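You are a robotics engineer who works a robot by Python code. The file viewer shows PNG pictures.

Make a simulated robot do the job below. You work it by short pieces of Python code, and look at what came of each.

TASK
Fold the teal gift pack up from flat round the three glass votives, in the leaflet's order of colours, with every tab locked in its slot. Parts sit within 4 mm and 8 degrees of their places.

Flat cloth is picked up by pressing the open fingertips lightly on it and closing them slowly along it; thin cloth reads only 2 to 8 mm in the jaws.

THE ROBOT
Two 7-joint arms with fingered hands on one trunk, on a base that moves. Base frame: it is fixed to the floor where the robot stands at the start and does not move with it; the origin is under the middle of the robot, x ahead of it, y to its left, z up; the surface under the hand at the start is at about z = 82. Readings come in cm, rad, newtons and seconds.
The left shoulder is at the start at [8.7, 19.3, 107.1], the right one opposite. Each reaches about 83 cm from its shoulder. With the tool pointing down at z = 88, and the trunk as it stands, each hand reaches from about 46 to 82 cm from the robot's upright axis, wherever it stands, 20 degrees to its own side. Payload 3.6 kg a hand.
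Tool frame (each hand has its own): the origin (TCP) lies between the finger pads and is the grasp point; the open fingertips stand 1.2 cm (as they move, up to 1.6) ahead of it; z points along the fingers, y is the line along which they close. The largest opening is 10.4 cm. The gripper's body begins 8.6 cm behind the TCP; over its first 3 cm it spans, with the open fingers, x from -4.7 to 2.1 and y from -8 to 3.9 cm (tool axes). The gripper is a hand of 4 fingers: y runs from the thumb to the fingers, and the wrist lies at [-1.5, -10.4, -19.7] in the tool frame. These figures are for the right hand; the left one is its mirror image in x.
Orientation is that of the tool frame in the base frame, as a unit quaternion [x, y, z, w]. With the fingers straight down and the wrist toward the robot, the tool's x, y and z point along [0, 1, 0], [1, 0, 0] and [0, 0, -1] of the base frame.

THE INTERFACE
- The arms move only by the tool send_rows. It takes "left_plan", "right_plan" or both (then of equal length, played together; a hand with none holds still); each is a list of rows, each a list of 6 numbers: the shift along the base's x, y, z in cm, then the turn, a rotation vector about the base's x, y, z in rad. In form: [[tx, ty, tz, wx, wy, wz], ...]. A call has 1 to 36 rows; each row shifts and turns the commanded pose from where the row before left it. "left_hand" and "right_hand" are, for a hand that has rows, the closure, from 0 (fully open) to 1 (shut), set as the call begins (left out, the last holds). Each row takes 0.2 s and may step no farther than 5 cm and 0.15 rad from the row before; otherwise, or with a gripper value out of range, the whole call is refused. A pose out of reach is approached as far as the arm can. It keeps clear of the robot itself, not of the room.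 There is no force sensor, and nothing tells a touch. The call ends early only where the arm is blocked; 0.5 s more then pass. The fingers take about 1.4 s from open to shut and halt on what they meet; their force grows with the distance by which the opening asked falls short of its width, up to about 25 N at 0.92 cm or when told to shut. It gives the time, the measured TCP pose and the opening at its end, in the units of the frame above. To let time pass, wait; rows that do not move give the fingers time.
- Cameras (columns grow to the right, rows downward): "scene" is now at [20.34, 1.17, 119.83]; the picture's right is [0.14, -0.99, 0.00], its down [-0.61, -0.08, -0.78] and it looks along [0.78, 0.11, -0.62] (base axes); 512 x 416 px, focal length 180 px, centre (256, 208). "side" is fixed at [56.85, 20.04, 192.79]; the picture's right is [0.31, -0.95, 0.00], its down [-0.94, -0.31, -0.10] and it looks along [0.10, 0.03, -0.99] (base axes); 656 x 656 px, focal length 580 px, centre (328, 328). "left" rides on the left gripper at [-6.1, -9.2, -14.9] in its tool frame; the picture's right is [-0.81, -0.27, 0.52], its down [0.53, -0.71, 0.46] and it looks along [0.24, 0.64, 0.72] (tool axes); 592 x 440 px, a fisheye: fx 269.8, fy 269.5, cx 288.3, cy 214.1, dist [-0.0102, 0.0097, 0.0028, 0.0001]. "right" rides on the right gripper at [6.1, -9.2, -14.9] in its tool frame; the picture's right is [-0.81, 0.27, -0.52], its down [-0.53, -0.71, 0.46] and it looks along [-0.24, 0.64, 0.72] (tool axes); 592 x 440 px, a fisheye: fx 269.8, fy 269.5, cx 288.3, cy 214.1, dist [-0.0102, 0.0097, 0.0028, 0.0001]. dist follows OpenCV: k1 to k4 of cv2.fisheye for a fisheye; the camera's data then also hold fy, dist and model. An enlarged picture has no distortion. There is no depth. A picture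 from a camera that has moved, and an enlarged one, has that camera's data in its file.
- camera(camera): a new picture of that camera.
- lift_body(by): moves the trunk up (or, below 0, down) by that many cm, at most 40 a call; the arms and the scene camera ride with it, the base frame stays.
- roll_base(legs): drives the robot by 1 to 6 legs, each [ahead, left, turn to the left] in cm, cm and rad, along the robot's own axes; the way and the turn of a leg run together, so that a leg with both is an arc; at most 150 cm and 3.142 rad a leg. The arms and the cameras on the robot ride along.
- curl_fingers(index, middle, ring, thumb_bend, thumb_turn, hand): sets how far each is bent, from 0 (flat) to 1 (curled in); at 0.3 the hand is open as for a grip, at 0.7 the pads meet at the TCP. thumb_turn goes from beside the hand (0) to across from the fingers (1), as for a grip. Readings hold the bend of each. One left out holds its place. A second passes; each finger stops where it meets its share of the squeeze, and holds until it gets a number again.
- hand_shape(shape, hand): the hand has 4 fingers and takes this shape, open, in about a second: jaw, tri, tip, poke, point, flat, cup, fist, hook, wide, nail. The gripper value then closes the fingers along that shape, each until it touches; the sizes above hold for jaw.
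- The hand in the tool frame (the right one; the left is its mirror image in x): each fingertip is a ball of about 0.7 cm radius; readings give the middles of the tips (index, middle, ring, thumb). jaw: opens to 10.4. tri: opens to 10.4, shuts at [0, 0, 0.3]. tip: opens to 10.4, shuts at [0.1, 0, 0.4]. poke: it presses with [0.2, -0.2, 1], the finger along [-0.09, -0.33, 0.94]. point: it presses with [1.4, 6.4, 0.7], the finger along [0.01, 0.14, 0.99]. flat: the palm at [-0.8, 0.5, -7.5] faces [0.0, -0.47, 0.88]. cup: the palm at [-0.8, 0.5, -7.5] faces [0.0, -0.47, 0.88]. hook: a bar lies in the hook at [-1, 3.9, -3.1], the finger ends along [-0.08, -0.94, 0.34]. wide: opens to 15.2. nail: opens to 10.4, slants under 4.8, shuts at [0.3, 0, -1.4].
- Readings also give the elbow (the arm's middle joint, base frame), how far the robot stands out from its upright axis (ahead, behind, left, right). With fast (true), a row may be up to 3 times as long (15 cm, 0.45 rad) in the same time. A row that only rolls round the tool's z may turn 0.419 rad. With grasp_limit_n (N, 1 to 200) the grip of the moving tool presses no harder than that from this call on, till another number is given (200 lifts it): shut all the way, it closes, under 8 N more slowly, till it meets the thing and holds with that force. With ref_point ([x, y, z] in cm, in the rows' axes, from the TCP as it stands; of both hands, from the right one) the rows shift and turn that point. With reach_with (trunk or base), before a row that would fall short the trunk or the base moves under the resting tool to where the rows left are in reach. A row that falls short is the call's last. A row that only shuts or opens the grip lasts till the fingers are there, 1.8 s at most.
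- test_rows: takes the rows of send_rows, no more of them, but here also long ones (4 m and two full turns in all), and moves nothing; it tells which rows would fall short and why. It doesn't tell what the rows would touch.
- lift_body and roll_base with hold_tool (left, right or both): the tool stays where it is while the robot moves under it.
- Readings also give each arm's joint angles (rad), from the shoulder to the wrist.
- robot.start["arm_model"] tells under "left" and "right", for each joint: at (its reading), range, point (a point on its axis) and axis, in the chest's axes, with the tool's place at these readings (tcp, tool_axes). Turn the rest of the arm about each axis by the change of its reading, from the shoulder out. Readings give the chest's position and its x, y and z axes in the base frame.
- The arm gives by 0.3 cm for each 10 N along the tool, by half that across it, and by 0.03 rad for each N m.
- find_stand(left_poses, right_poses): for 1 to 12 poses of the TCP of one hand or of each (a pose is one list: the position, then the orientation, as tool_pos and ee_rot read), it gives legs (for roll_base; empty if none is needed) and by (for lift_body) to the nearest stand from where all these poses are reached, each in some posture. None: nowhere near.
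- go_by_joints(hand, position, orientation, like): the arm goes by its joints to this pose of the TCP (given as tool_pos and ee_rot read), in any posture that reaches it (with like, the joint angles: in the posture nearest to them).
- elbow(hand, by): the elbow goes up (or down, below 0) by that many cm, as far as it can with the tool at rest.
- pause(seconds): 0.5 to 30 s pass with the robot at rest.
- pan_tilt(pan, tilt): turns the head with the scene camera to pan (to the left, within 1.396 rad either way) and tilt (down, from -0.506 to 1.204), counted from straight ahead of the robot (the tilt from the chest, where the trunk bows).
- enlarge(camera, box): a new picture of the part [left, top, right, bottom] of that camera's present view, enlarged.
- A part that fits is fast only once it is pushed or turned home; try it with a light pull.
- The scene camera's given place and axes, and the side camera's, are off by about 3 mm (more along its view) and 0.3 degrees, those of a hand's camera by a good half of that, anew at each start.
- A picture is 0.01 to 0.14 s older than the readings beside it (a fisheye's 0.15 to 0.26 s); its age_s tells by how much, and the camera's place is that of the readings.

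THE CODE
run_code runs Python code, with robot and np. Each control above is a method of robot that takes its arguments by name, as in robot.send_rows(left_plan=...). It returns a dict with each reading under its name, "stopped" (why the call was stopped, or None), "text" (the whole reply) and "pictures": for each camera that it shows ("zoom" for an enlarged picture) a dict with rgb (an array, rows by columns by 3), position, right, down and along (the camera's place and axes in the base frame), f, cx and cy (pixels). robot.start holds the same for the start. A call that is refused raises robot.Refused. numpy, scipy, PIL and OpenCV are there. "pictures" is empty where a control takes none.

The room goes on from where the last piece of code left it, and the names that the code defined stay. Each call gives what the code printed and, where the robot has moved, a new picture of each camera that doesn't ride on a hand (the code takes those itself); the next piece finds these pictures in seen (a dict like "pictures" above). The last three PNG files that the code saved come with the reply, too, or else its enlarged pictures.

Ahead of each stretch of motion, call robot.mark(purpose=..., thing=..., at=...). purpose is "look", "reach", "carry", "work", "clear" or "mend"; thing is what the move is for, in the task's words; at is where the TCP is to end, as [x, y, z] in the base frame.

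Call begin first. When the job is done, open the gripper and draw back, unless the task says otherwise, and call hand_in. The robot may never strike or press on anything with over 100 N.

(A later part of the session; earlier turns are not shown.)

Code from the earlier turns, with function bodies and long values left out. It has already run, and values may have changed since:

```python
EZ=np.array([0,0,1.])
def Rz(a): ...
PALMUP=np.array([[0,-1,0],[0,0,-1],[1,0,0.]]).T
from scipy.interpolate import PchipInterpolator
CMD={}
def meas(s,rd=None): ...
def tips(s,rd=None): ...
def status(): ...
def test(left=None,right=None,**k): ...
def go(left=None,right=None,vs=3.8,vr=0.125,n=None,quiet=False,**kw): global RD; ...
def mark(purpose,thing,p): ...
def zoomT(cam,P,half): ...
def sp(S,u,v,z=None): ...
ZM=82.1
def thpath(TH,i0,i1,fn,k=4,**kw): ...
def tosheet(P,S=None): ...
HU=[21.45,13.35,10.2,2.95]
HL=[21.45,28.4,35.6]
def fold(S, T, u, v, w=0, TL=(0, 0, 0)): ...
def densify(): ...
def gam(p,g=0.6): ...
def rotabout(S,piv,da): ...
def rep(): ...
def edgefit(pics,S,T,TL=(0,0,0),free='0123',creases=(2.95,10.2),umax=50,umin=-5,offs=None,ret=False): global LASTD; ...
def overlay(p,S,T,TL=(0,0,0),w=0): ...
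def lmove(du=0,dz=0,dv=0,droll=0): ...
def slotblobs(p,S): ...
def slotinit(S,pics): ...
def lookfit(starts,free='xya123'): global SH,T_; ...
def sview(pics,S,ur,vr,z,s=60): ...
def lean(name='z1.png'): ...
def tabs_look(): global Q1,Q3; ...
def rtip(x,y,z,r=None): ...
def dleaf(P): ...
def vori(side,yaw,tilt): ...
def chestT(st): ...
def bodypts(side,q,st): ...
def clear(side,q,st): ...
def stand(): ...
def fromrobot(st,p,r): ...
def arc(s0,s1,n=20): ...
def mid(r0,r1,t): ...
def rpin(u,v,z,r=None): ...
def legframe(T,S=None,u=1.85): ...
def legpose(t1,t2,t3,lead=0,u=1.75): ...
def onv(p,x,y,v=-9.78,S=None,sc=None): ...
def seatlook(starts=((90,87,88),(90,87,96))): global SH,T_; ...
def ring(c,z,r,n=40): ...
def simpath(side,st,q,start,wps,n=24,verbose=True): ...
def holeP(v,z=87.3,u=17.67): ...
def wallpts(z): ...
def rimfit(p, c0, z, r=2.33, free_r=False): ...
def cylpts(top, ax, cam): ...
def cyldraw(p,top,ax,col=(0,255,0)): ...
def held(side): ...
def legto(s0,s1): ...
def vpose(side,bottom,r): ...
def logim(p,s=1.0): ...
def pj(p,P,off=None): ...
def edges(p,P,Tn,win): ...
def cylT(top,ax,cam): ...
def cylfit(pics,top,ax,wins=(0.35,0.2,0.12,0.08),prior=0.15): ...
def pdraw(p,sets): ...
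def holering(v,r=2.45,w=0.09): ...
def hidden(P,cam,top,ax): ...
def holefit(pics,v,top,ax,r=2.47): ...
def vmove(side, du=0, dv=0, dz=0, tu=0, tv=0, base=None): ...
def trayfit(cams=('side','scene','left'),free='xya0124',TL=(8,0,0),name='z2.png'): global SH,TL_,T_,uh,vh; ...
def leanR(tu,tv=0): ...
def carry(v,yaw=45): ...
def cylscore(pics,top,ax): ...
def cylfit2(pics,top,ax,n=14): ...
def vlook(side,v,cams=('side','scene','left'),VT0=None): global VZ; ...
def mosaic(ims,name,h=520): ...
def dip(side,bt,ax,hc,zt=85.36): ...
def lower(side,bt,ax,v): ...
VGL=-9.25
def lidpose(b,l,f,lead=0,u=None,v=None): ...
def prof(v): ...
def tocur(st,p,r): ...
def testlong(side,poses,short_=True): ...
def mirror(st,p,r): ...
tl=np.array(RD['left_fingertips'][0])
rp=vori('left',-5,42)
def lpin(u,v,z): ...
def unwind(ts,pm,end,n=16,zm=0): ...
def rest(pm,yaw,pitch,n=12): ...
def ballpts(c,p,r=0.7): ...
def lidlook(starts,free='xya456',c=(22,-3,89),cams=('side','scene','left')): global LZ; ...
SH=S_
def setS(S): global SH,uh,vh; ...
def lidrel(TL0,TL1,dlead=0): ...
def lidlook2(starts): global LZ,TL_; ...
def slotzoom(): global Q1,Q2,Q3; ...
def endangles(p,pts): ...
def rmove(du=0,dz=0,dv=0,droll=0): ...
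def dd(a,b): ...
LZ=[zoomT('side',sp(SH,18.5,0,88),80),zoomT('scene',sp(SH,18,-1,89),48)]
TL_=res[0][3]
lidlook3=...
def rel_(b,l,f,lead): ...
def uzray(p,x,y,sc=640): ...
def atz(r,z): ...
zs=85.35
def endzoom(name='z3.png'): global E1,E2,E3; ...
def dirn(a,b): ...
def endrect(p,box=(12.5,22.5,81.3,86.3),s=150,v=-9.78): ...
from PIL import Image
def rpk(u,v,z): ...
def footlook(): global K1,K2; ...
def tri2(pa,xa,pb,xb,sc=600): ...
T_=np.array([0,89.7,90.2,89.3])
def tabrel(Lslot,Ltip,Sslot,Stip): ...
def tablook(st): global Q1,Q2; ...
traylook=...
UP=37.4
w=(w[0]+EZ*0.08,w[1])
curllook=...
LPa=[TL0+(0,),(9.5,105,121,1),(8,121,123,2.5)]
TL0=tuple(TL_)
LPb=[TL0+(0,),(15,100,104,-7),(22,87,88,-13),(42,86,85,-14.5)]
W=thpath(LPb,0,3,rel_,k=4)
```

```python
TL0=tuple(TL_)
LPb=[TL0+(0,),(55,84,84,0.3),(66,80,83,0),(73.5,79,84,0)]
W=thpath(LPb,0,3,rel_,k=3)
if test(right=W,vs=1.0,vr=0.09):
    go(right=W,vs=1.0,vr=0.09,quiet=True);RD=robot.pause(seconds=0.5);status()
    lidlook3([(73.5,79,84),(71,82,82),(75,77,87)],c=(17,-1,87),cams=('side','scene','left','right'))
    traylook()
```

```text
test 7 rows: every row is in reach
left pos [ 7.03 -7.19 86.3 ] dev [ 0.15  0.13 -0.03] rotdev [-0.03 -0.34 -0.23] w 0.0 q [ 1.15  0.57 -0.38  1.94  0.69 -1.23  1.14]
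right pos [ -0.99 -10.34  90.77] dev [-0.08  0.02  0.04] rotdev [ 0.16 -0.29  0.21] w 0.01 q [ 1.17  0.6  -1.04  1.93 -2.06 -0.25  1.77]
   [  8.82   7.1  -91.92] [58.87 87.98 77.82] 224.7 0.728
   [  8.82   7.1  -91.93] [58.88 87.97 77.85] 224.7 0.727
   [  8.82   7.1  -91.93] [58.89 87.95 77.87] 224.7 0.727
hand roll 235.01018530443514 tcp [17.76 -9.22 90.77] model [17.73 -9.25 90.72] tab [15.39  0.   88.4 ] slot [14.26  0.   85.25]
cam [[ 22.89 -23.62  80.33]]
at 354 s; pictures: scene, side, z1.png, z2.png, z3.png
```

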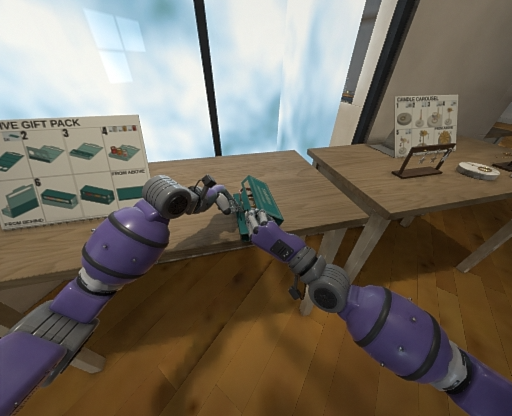

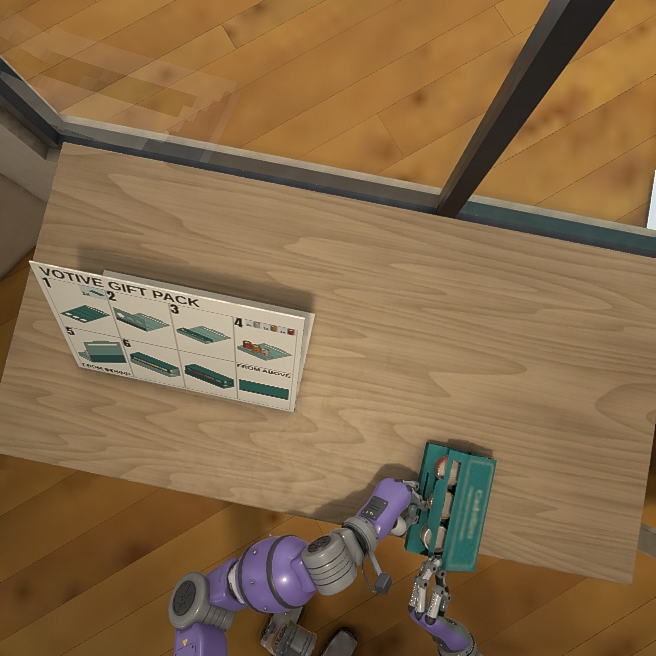

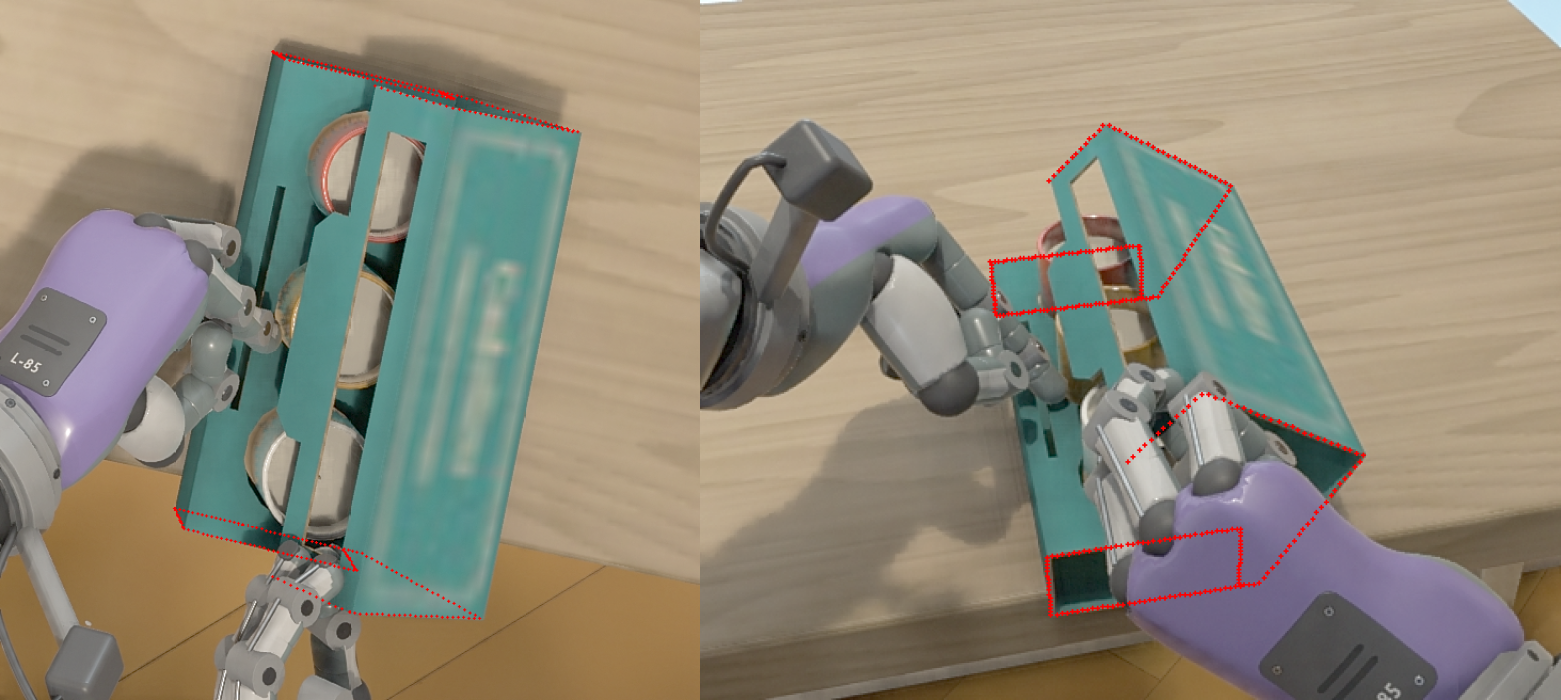

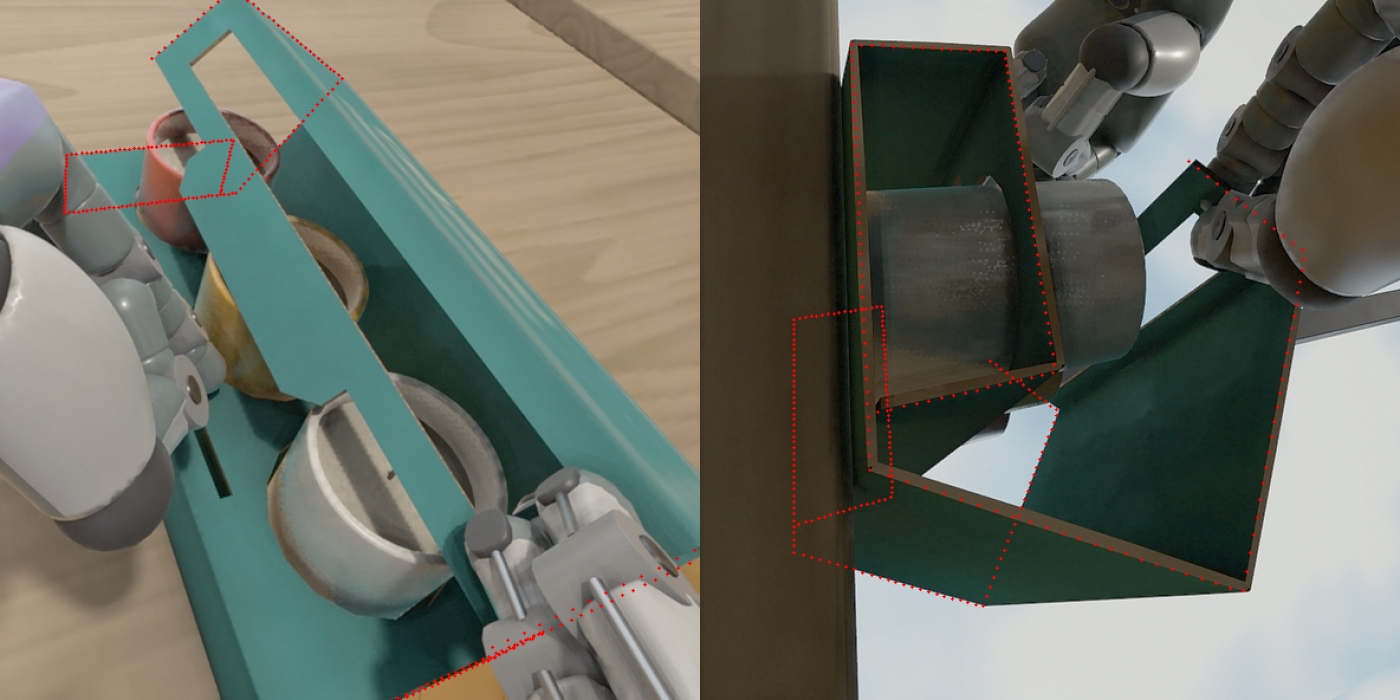

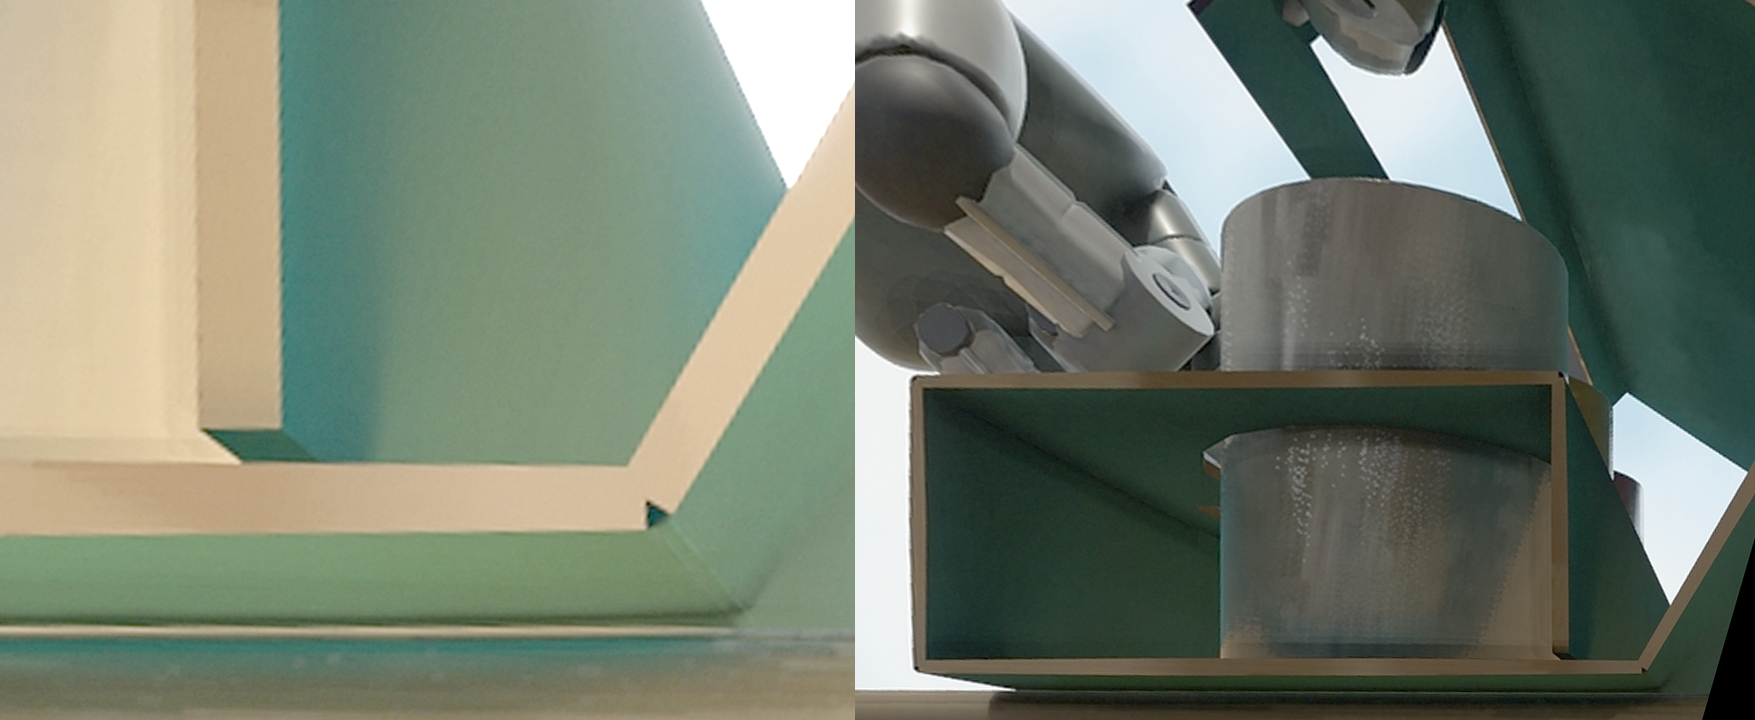

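```python
LH=np.array([(-0.2,0,0.35,0.85),(-0.4,0.6,-1.3,0.95),(-0.7,1.7,-3.8,1.0),(-1.2,0,-3.7,0.9),(-1.3,-2.8,-3.6,1.1),(-0.8,-4.5,-6.5,1.6),(0.85,2.9,-2.6,1.0),(2.6,2.9,-3.0,1.0),(0.85,-0.3,-4.5,0.9),(2.5,-0.7,-5.2,0.9),(-0.5,-5.5,-10,2.6),(1,0.5,-9.5,3.4),(-6.1,-9.2,-14.9,2.8),(-3.5,-9.8,-17.5,1.5),(1.5,-10.4,-19.7,4.8)])
RH=np.array([(x,)+q for x in (0.8,-0.9) for q in [(0.7,0.4,0.85),(1.8,-1.0,0.95),(2.7,-2.2,0.95),(3.5,-3.3,1.05),(3.2,-5.5,1.05),(2.7,-8,1.2)]]+[(-2.7,3.0,-3,1.0),(-2.9,2.6,-8,1.2),(-1,0,-10.5,3.6)])
def hpts(H,pose): return pose[0]+H[:,:3]@pose[1].T
def hclear(lp,rp_):
    a,b=hpts(LH,lp),hpts(RH,rp_);d=np.linalg.norm(a[:,None]-b[None],axis=2)-LH[:,3:]-RH[:,3][None];i=np.unravel_index(d.argmin(),d.shape);return round(d.min(),2),tuple(int(k) for k in i)
print('left tip now',tosheet(tips('left'))[0])
for yaw in (0,-20,-35):
    rl=Rz(yaw-4)@rp
    for v in (-8.0,-7.0):
        lp=(sp(SH,12.45,v,84.3)-rl@tl,rl)
        print(yaw,v,[hclear(lp,lidpose(*t)) for t in [(66,80,83,-2),(80,79,90,-2),(89,80,98,0),(90,90,90,0)]],'zmin',(hpts(LH,lp)[:,2]-LH[:,3]).min().round(1),'umax',(tosheet(hpts(LH,lp))[1:,0]+LH[1:,3]).max().round(1))
    print(testlong('left',[lp]))
```

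```text
left tip now [14.67 -1.33 86.26]
0 -8.0 [(np.float64(4.07), (4, 2)), (np.float64(1.04), (4, 2)), (np.float64(-0.53), (4, 2)), (np.float64(-0.65), (4, 8))] zmin 83.6 umax 12.5
0 -7.0 [(np.float64(4.16), (4, 1)), (np.float64(1.36), (4, 2)), (np.float64(0.05), (4, 2)), (np.float64(-0.04), (4, 8))] zmin 83.6 umax 12.5
every row is in reach
-20 -8.0 [(np.float64(4.65), (3, 0)), (np.float64(1.95), (4, 2)), (np.float64(0.66), (4, 2)), (np.float64(0.55), (4, 8))] zmin 83.6 umax 12.7
-20 -7.0 [(np.float64(4.94), (3, 0)), (np.float64(2.41), (4, 1)), (np.float64(1.31), (4, 2)), (np.float64(1.13), (0, 0))] zmin 83.6 umax 12.7
every row is in reach
-35 -8.0 [(np.float64(4.59), (3, 0)), (np.float64(2.49), (3, 0)), (np.float64(1.39), (1, 0)), (np.float64(0.63), (1, 0))] zmin 83.6 umax 13.1
-35 -7.0 [(np.float64(4.96), (3, 0)), (np.float64(3.02), (3, 0)), (np.float64(2.01), (1, 0)), (np.float64(1.19), (0, 0))] zmin 83.6 umax 13.1
every row is in reach
at 354 s; pictures: scene, side
```

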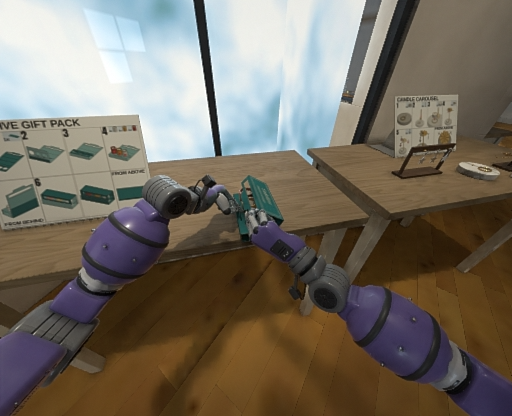

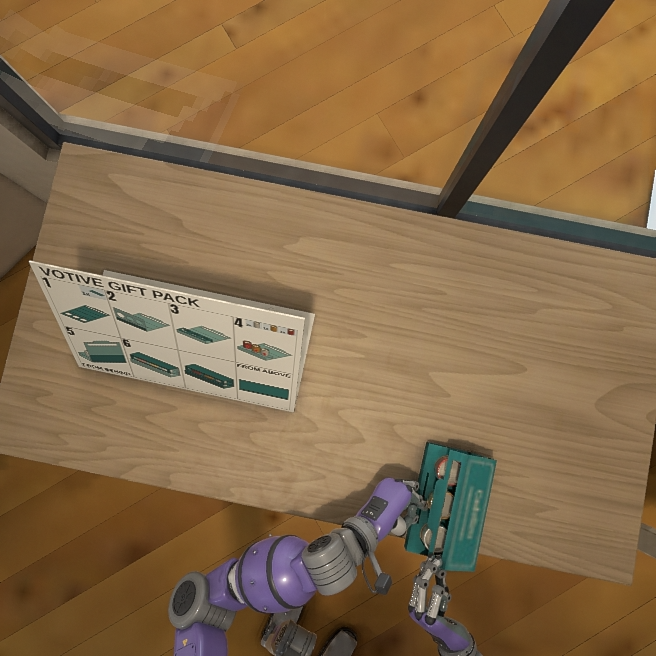

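```python
TL0=tuple(TL_)
rl=Rz(-24)@rp
def lstop(u,v,z,t=1): r_=mid(rp,rl,t);return (sp(SH,u,v,z)-r_@tl,r_)
WR=[rel_(55,87.5,79.5,-8)+(0.6,),rel_(50,88,82,-11.8)+(0.6,)]
WL=[lstop(13.6,-1.6,86.9,0.05)+(0.7,),lstop(11.7,-4.5,86.3,0.6)+(1.3,),lstop(11.7,-7.0,84.6,1)+(1.2,),lstop(12.4,-7.3,84.3,1)+(0.4,)]
if test(right=WR) and test(left=WL):
    mark('mend','lid of the teal gift pack: ease it back off the votive rim',WR[-1][0])
    go(right=WR,vr=0.08,quiet=True)
    mark('mend','front wall of the teal gift pack: steady it near the pinched end',WL[-1][0])
    go(left=WL,quiet=True);RD=robot.pause(seconds=0.5);status()
    lidlook3([(50,88,82),(48,90,80),(52,86,84)],c=(18,-1,87),cams=('side','scene','left','right'))
    print('left tip',tosheet(tips('left'))[0])
    A=zoomT('side',sp(SH,13,-7,84.5),16);B=zoomT('right',sp(SH,13.3,-8,84.3),30)
    mosaic([gam(A),gam(B,0.55)],'z3.png',600)
```

```text
test 4 rows: every row is in reach
test 11 rows: every row is in reach
left pos [ 1.08 -4.4  84.54] dev [ 0.09  0.15 -0.01] rotdev [ 0.04 -0.25 -0.27] w 0.0 q [ 1.07  0.72 -0.33  1.92  1.19 -1.15  0.67]
right pos [ -1.05 -11.7   91.03] dev [-0.09  0.11 -0.07] rotdev [-0.2   0.07  0.34] w 0.01 q [ 1.15  0.59 -1.09  1.87 -2.04 -0.49  1.95]
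   [  8.87   7.1  -92.01] [48.37 91.87 77.13] 217.4 0.744
   [  8.87   7.1  -92.01] [48.32 91.93 76.99] 217.2 0.743
   [  8.88   7.09 -92.02] [48.7  91.48 77.73] 217.9 0.743
hand roll 218.91365503084745 tcp [19.13 -9.26 91.03] model [19.1  -9.25 90.81] tab [16.48  0.   88.8 ] slot [14.26  0.   85.25]
left tip [12.13 -7.56 84.53]
at 358 s; pictures: scene, side, z1.png, z2.png, z3.png
```

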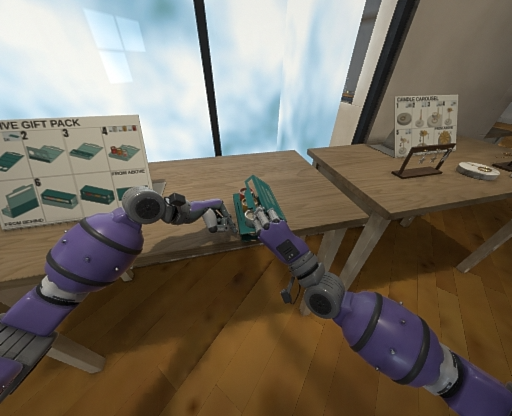

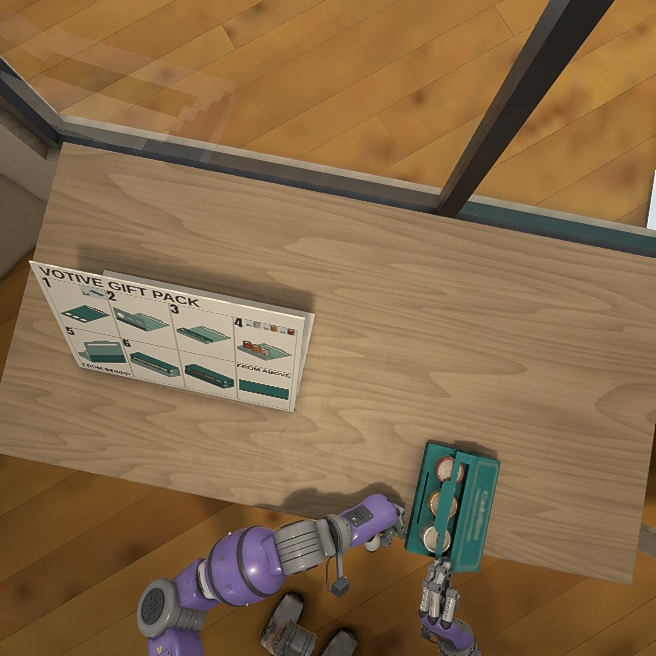

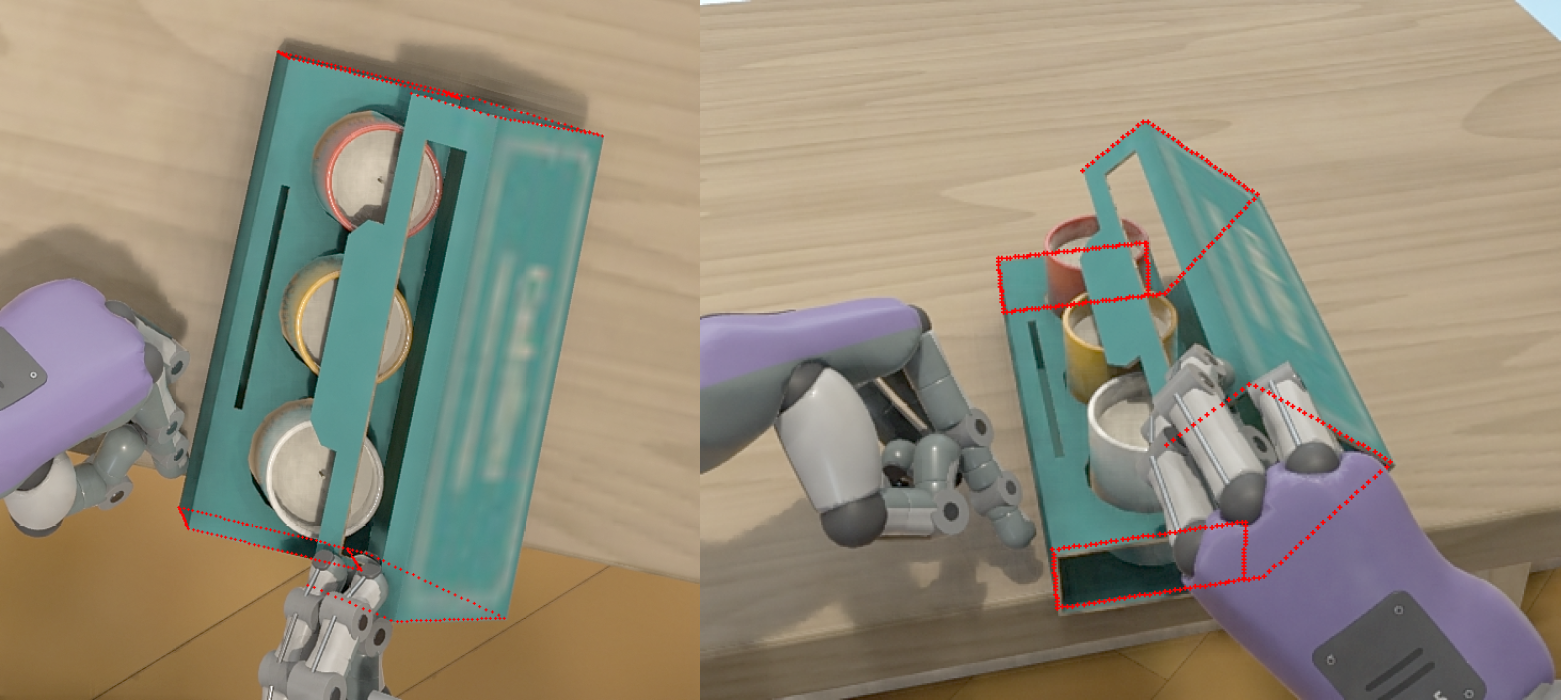

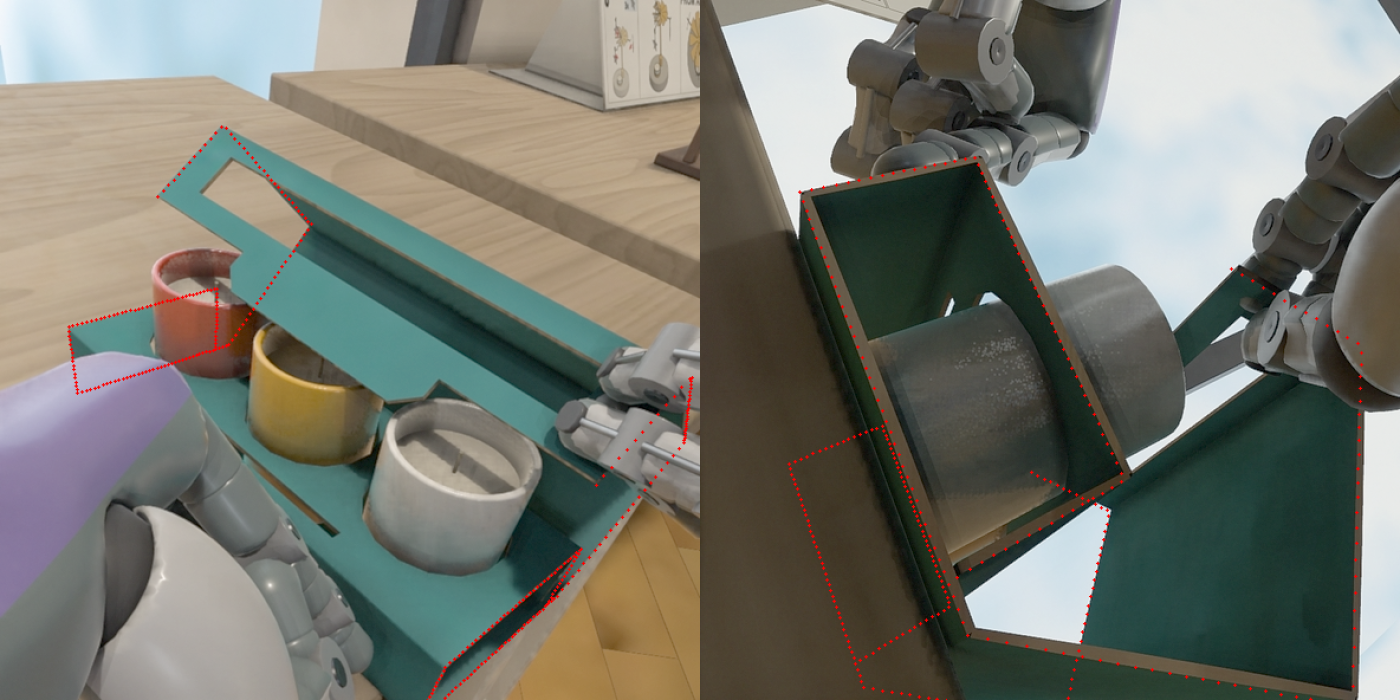

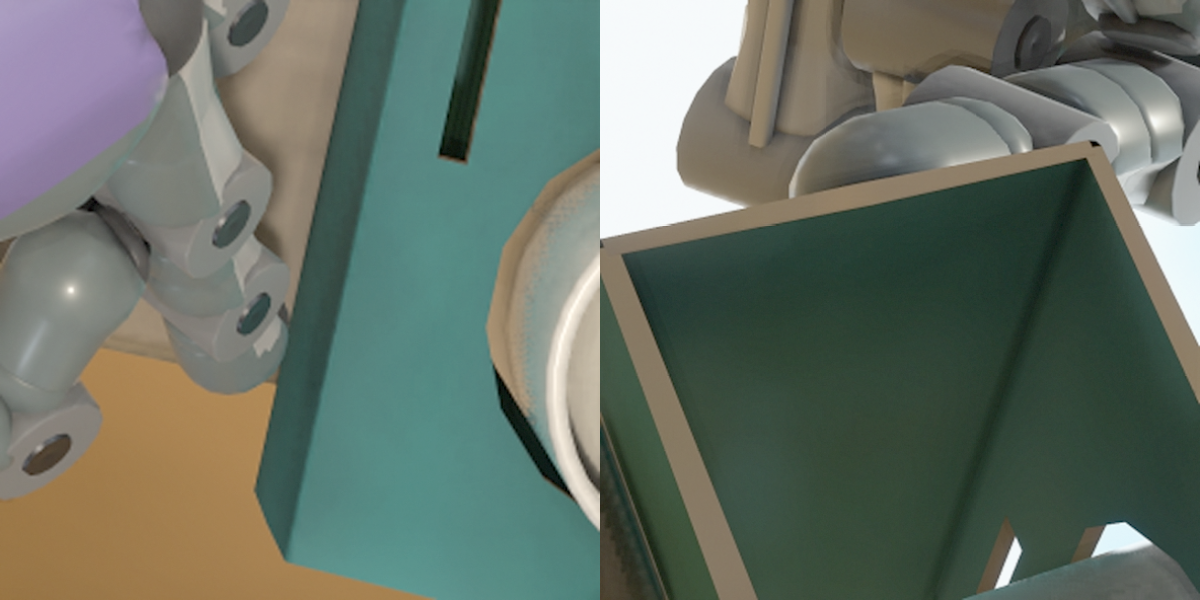

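```python
status()
lidlook3([tuple(TL_)],c=(17,-1,88),cams=('side','scene','left','right'))
print(HL,HU,VGL,zs,ZM)
print(tosheet(tips('left')), tosheet(tips('right')))
```

```text
left pos [ 1.08 -4.4  84.54] dev [ 0.09  0.15 -0.01] rotdev [ 0.04 -0.25 -0.27] w 0.0 q [ 1.07  0.72 -0.33  1.92  1.19 -1.15  0.67]
right pos [ -1.05 -11.7   91.03] dev [-0.09  0.11 -0.07] rotdev [-0.2   0.07  0.34] w 0.01 q [ 1.15  0.59 -1.09  1.87 -2.04 -0.49  1.95]
   [  8.87   7.1  -92.01] [48.33 91.92 77.16] 217.4 0.738
hand roll 218.91365503084745 tcp [19.13 -9.26 91.03] model [19.11 -9.25 90.8 ] tab [16.48 -0.   88.8 ] slot [14.26  0.   85.25]
[21.45, 28.4, 35.6] [21.45, 13.35, 10.2, 2.95] -9.25 85.35 82.1
[[12.14 -7.56 84.53]
 [ 8.12 -6.02 87.36]
 [ 6.55 -5.49 87.01]
 [ 9.57 -6.66 88.01]] [[ 18.12  -8.99  90.82]
 [ 19.51  -8.92  91.84]
 [ 21.8  -15.67  92.2 ]
 [ 19.53  -8.92  90.51]]
at 358 s; pictures: z1.png, z2.png
```

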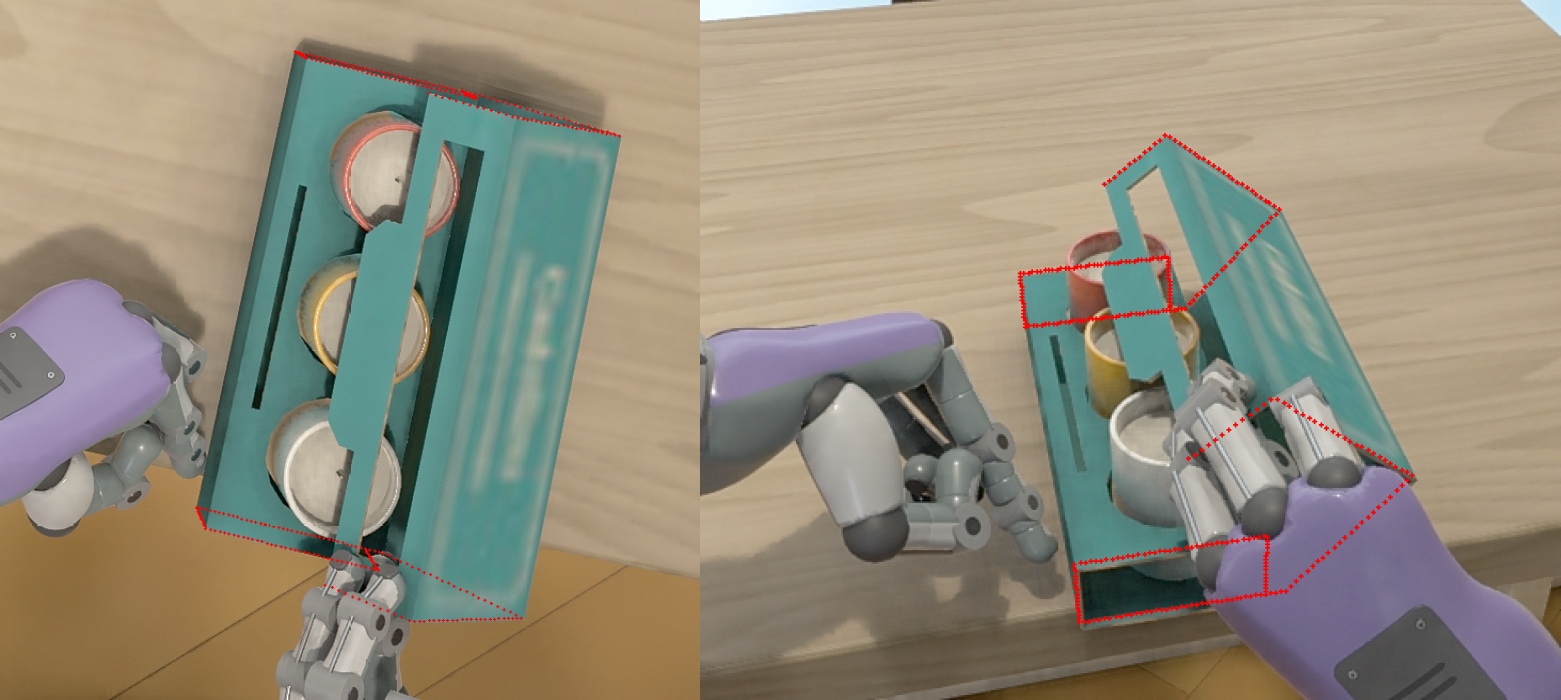

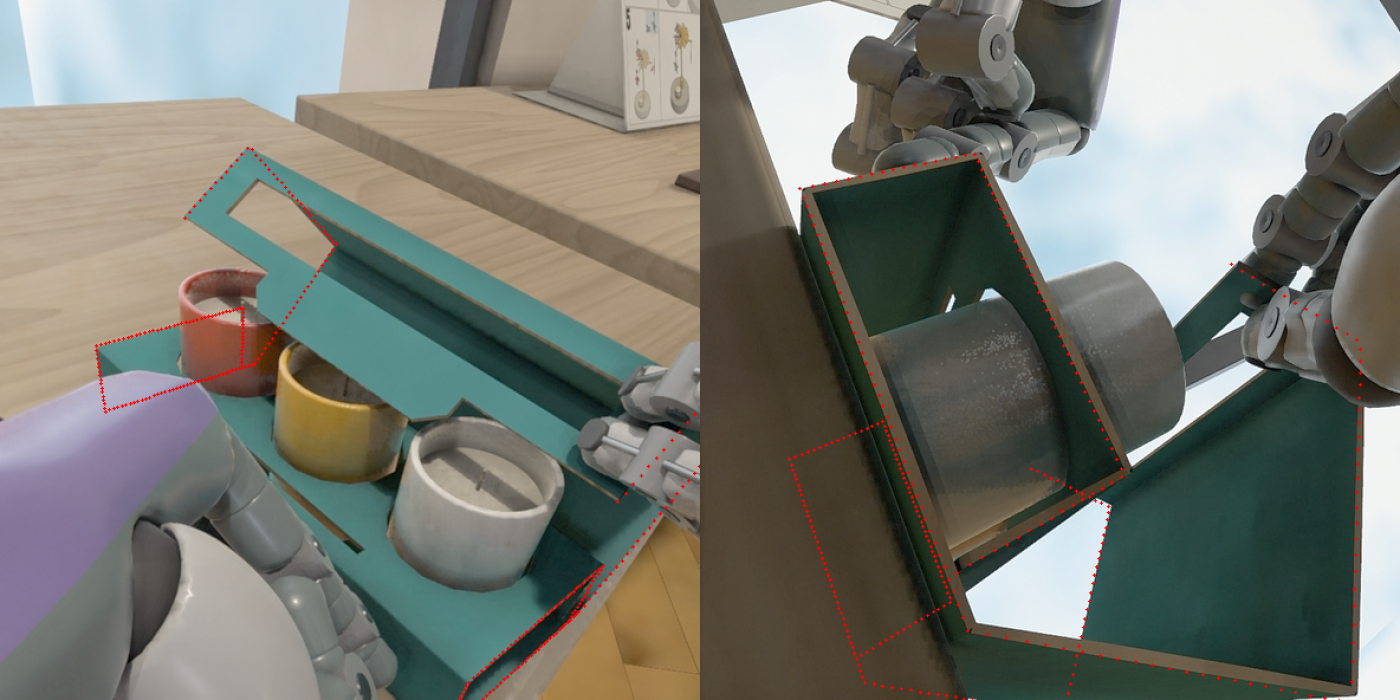

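```python
TL0=tuple(TL_)
TH=[TL0+(0,),(55,84,83,0),(66,80,83,0),(73.5,79,84,0),(85,78,96,0)]
f=PchipInterpolator(np.arange(len(TH)),np.array(TH,float))
for x in np.linspace(0,4,17):
    t=f(x)[:3]
    P=tosheet(fold(SH,T_,[28.4,35.6,UP,39.4,40.7],[0]*5,0,t))
    print(round(x,2),t.round(1),round(t.sum(),1),P[:,[0,2]].round(2).tolist())
W=thpath(TH,0,3,rel_,k=3)
print([hclear(lstop(12.7,-7.3,84.3),w) for w in W])
```

```text
0.0 [48.3 91.9 77.2] 217.4 [[26.07, 87.29], [20.53, 91.9], [19.11, 90.8], [17.52, 89.59], [16.48, 88.8]]
0.25 [49.6 89.5 79.3] 218.5 [[25.95, 87.39], [20.51, 92.1], [19.1, 90.98], [17.53, 89.74], [16.51, 88.93]]
0.5 [51.2 87.4 81.2] 219.8 [[25.81, 87.52], [20.41, 92.28], [19.02, 91.13], [17.49, 89.85], [16.49, 89.02]]
0.75 [53.  85.5 82.5] 221.0 [[25.63, 87.65], [20.24, 92.42], [18.88, 91.24], [17.37, 89.93], [16.39, 89.07]]
1.0 [55. 84. 83.] 222.0 [[25.44, 87.79], [20.0, 92.52], [18.66, 91.31], [17.18, 89.97], [16.21, 89.1]]
1.25 [57.5 82.7 83. ] 223.2 [[25.19, 87.96], [19.66, 92.57], [18.35, 91.34], [16.89, 89.97], [15.94, 89.08]]
1.5 [60.4 81.5 83. ] 225.0 [[24.88, 88.14], [19.21, 92.58], [17.94, 91.31], [16.52, 89.9], [15.6, 88.98]]
1.75 [63.4 80.6 83. ] 227.0 [[24.56, 88.32], [18.73, 92.55], [17.51, 91.23], [16.14, 89.77], [15.26, 88.81]]
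2.0 [66. 80. 83.] 229.0 [[24.28, 88.45], [18.31, 92.48], [17.13, 91.12], [15.81, 89.61], [14.96, 88.63]]
2.25 [68.  79.7 83.1] 230.7 [[24.05, 88.54], [17.97, 92.39], [16.83, 91.0], [15.56, 89.45], [14.74, 88.45]]
2.5 [69.7 79.4 83.3] 232.4 [[23.86, 88.62], [17.68, 92.31], [16.58, 90.88], [15.36, 89.3], [14.57, 88.27]]
2.75 [71.5 79.2 83.6] 234.3 [[23.66, 88.69], [17.38, 92.21], [16.33, 90.75], [15.16, 89.13], [14.4, 88.07]]
3.0 [73.5 79.  84. ] 236.5 [[23.42, 88.76], [17.04, 92.09], [16.04, 90.59], [14.94, 88.92], [14.22, 87.84]]
3.25 [75.9 78.8 85.3] 240.0 [[23.14, 88.84], [16.63, 91.92], [15.73, 90.36], [14.73, 88.63], [14.08, 87.5]]
3.5 [78.7 78.5 88. ] 245.2 [[22.81, 88.92], [16.17, 91.71], [15.42, 90.07], [14.58, 88.25], [14.04, 87.07]]
3.75 [81.7 78.2 91.8] 251.7 [[22.45, 88.98], [15.68, 91.44], [15.12, 89.73], [14.49, 87.83], [14.09, 86.6]]
4.0 [85. 78. 96.] 259.0 [[22.06, 89.02], [15.17, 91.13], [14.83, 89.36], [14.45, 87.4], [14.2, 86.12]]
[(np.float64(6.54), (3, 0)), (np.float64(6.47), (3, 0)), (np.float64(6.27), (3, 0)), (np.float64(5.88), (3, 0)), (np.float64(5.35), (3, 0)), (np.float64(4.84), (3, 0)), (np.float64(4.44), (3, 0)), (np.float64(4.08), (3, 0)), (np.float64(3.63), (4, 1))]
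at 358 s; pictures: none, as the robot has not moved
```

```python
Lw=lstop(12.68,-7.3,84.3)
mark('reach','gift pack front wall (steady it)',Lw[0])
go(left=[Lw],n=2,quiet=True)
mark('work','gift pack lid (fold over the votives)',W[5][0])
go(right=W[:6],n=8)
robot.pause(seconds=0.5)
lidlook3([(66,80,83),(60,88,80)],c=(17,-1,88),cams=('side','scene','left','right'))
print(tosheet(tips('left'))[0])
```

```text
t 361.3 rows 8
left pos [ 1.17 -4.66 84.57] dev [0.17 0.16 0.02] rotdev [ 0.13 -0.2  -0.3 ] w 0.0 q [ 1.07  0.72 -0.34  1.92  1.19 -1.15  0.67]
right pos [-0.9  -9.73 91.31] dev [-0.02  0.1  -0.1 ] rotdev [ 0.16 -0.03  0.05] w 0.01 q [ 1.15  0.57 -1.03  1.92 -2.   -0.29  1.75]
   [  9.07   7.21 -92.47] [64.32 80.89 82.68] 227.9 0.704
   [  9.07   7.21 -92.48] [64.32 80.88 82.64] 227.8 0.704
hand roll 230.1278444813794 tcp [17.35 -9.23 91.31] model [17.34 -9.25 91.14] tab [15.13 -0.   88.69] slot [14.26  0.   85.25]
[12.46 -7.6  84.6 ]
at 362 s; pictures: scene, side, z1.png, z2.png
```

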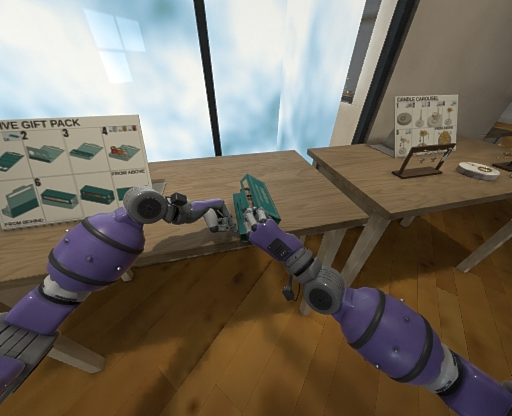

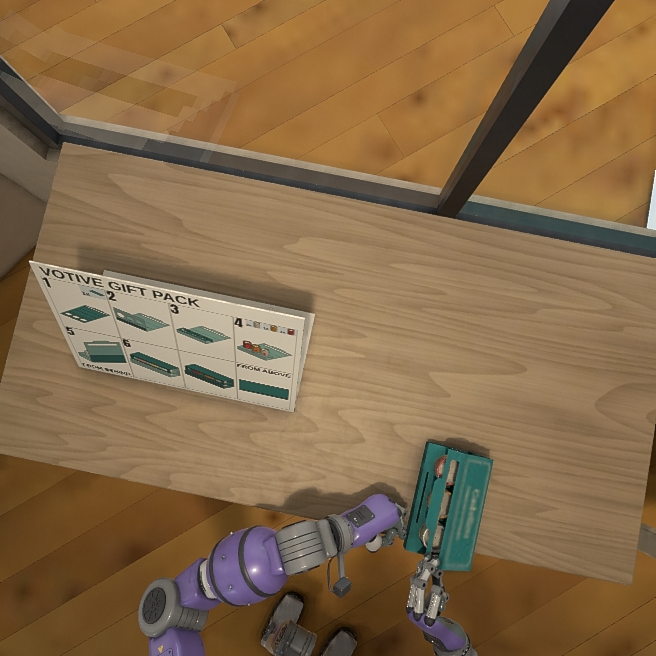

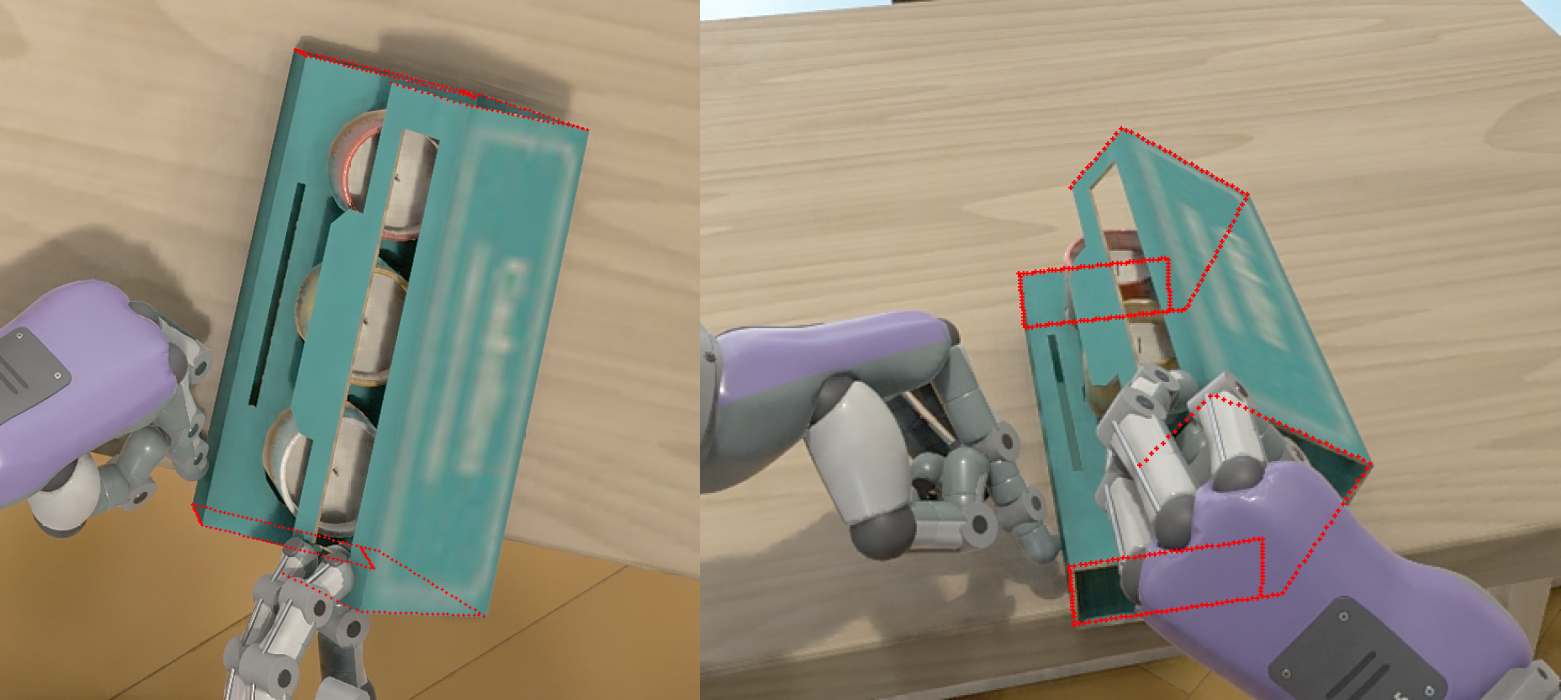

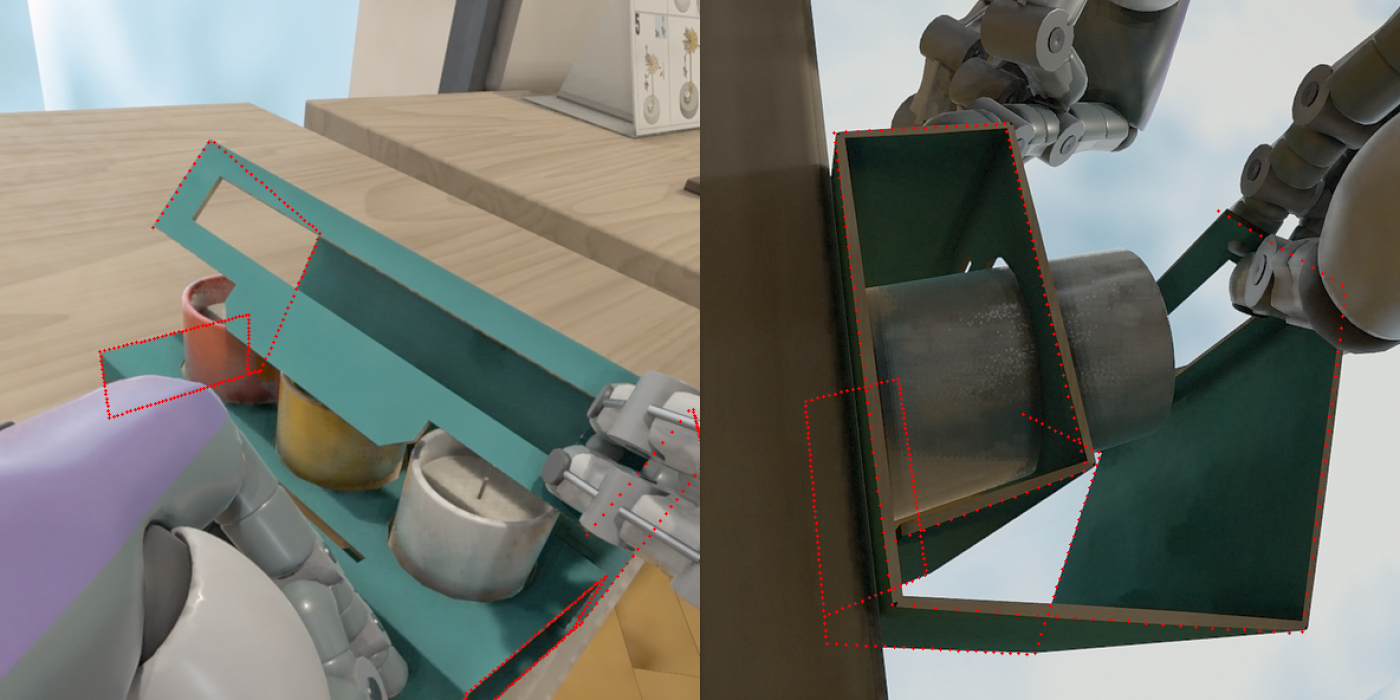

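```python
TL0=tuple(TL_)
TH=[TL0+(0,),(73.5,79.3,83.5,0),(84.5,78,95,0)]
W=thpath(TH,0,2,rel_,k=4)
print([hclear(CMD['left'],w)[0] for w in W])
for t in TH: print(tosheet(fold(SH,T_,[40.7],[0],0,t[:3]))[0])
if test(right=W):
    mark('work','gift pack lid (bring its tab over the slot)',W[-1][0])
    go(right=W,n=10)
    robot.pause(seconds=0.5)
    tablook([(84.5,78,95),(82,82,92)])
    print(tosheet(tips('left'))[0])
```

```text
[np.float64(4.54), np.float64(4.2), np.float64(3.84), np.float64(3.4), np.float64(2.94), np.float64(2.46), np.float64(2.0), np.float64(1.58)]
[15.13 -0.   88.69]
[14.19 -0.   87.81]
[14.15  0.   86.2 ]
test 6 rows: every row is in reach
t 364.4 rows 10
left pos [ 1.16 -4.66 84.58] dev [0.16 0.17 0.03] rotdev [ 0.13 -0.2  -0.3 ] w 0.0 q [ 1.07  0.72 -0.34  1.92  1.19 -1.15  0.67]
right pos [-0.75 -7.31 89.62] dev [ 0.03  0.04 -0.08] rotdev [ 0.2  -0.11 -0.07] w 0.01 q [ 1.02  0.43 -0.78  2.02 -2.24  0.33  1.5 ]
   [  8.97   7.22 -92.49] [84.41 77.64 96.94] 259.0 0.758
   [  8.97   7.22 -92.49] [84.41 77.64 96.94] 259.0 0.758
hand roll 259.6411951698583 tcp [14.94 -9.09 89.62] model [14.93 -9.25 89.47] tab [14.3  -0.   86.23] slot [14.26 -0.   85.25]
[12.5  -7.41 84.48]
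at 365 s; pictures: scene, side, z1.png, z2.png, z3.png
```

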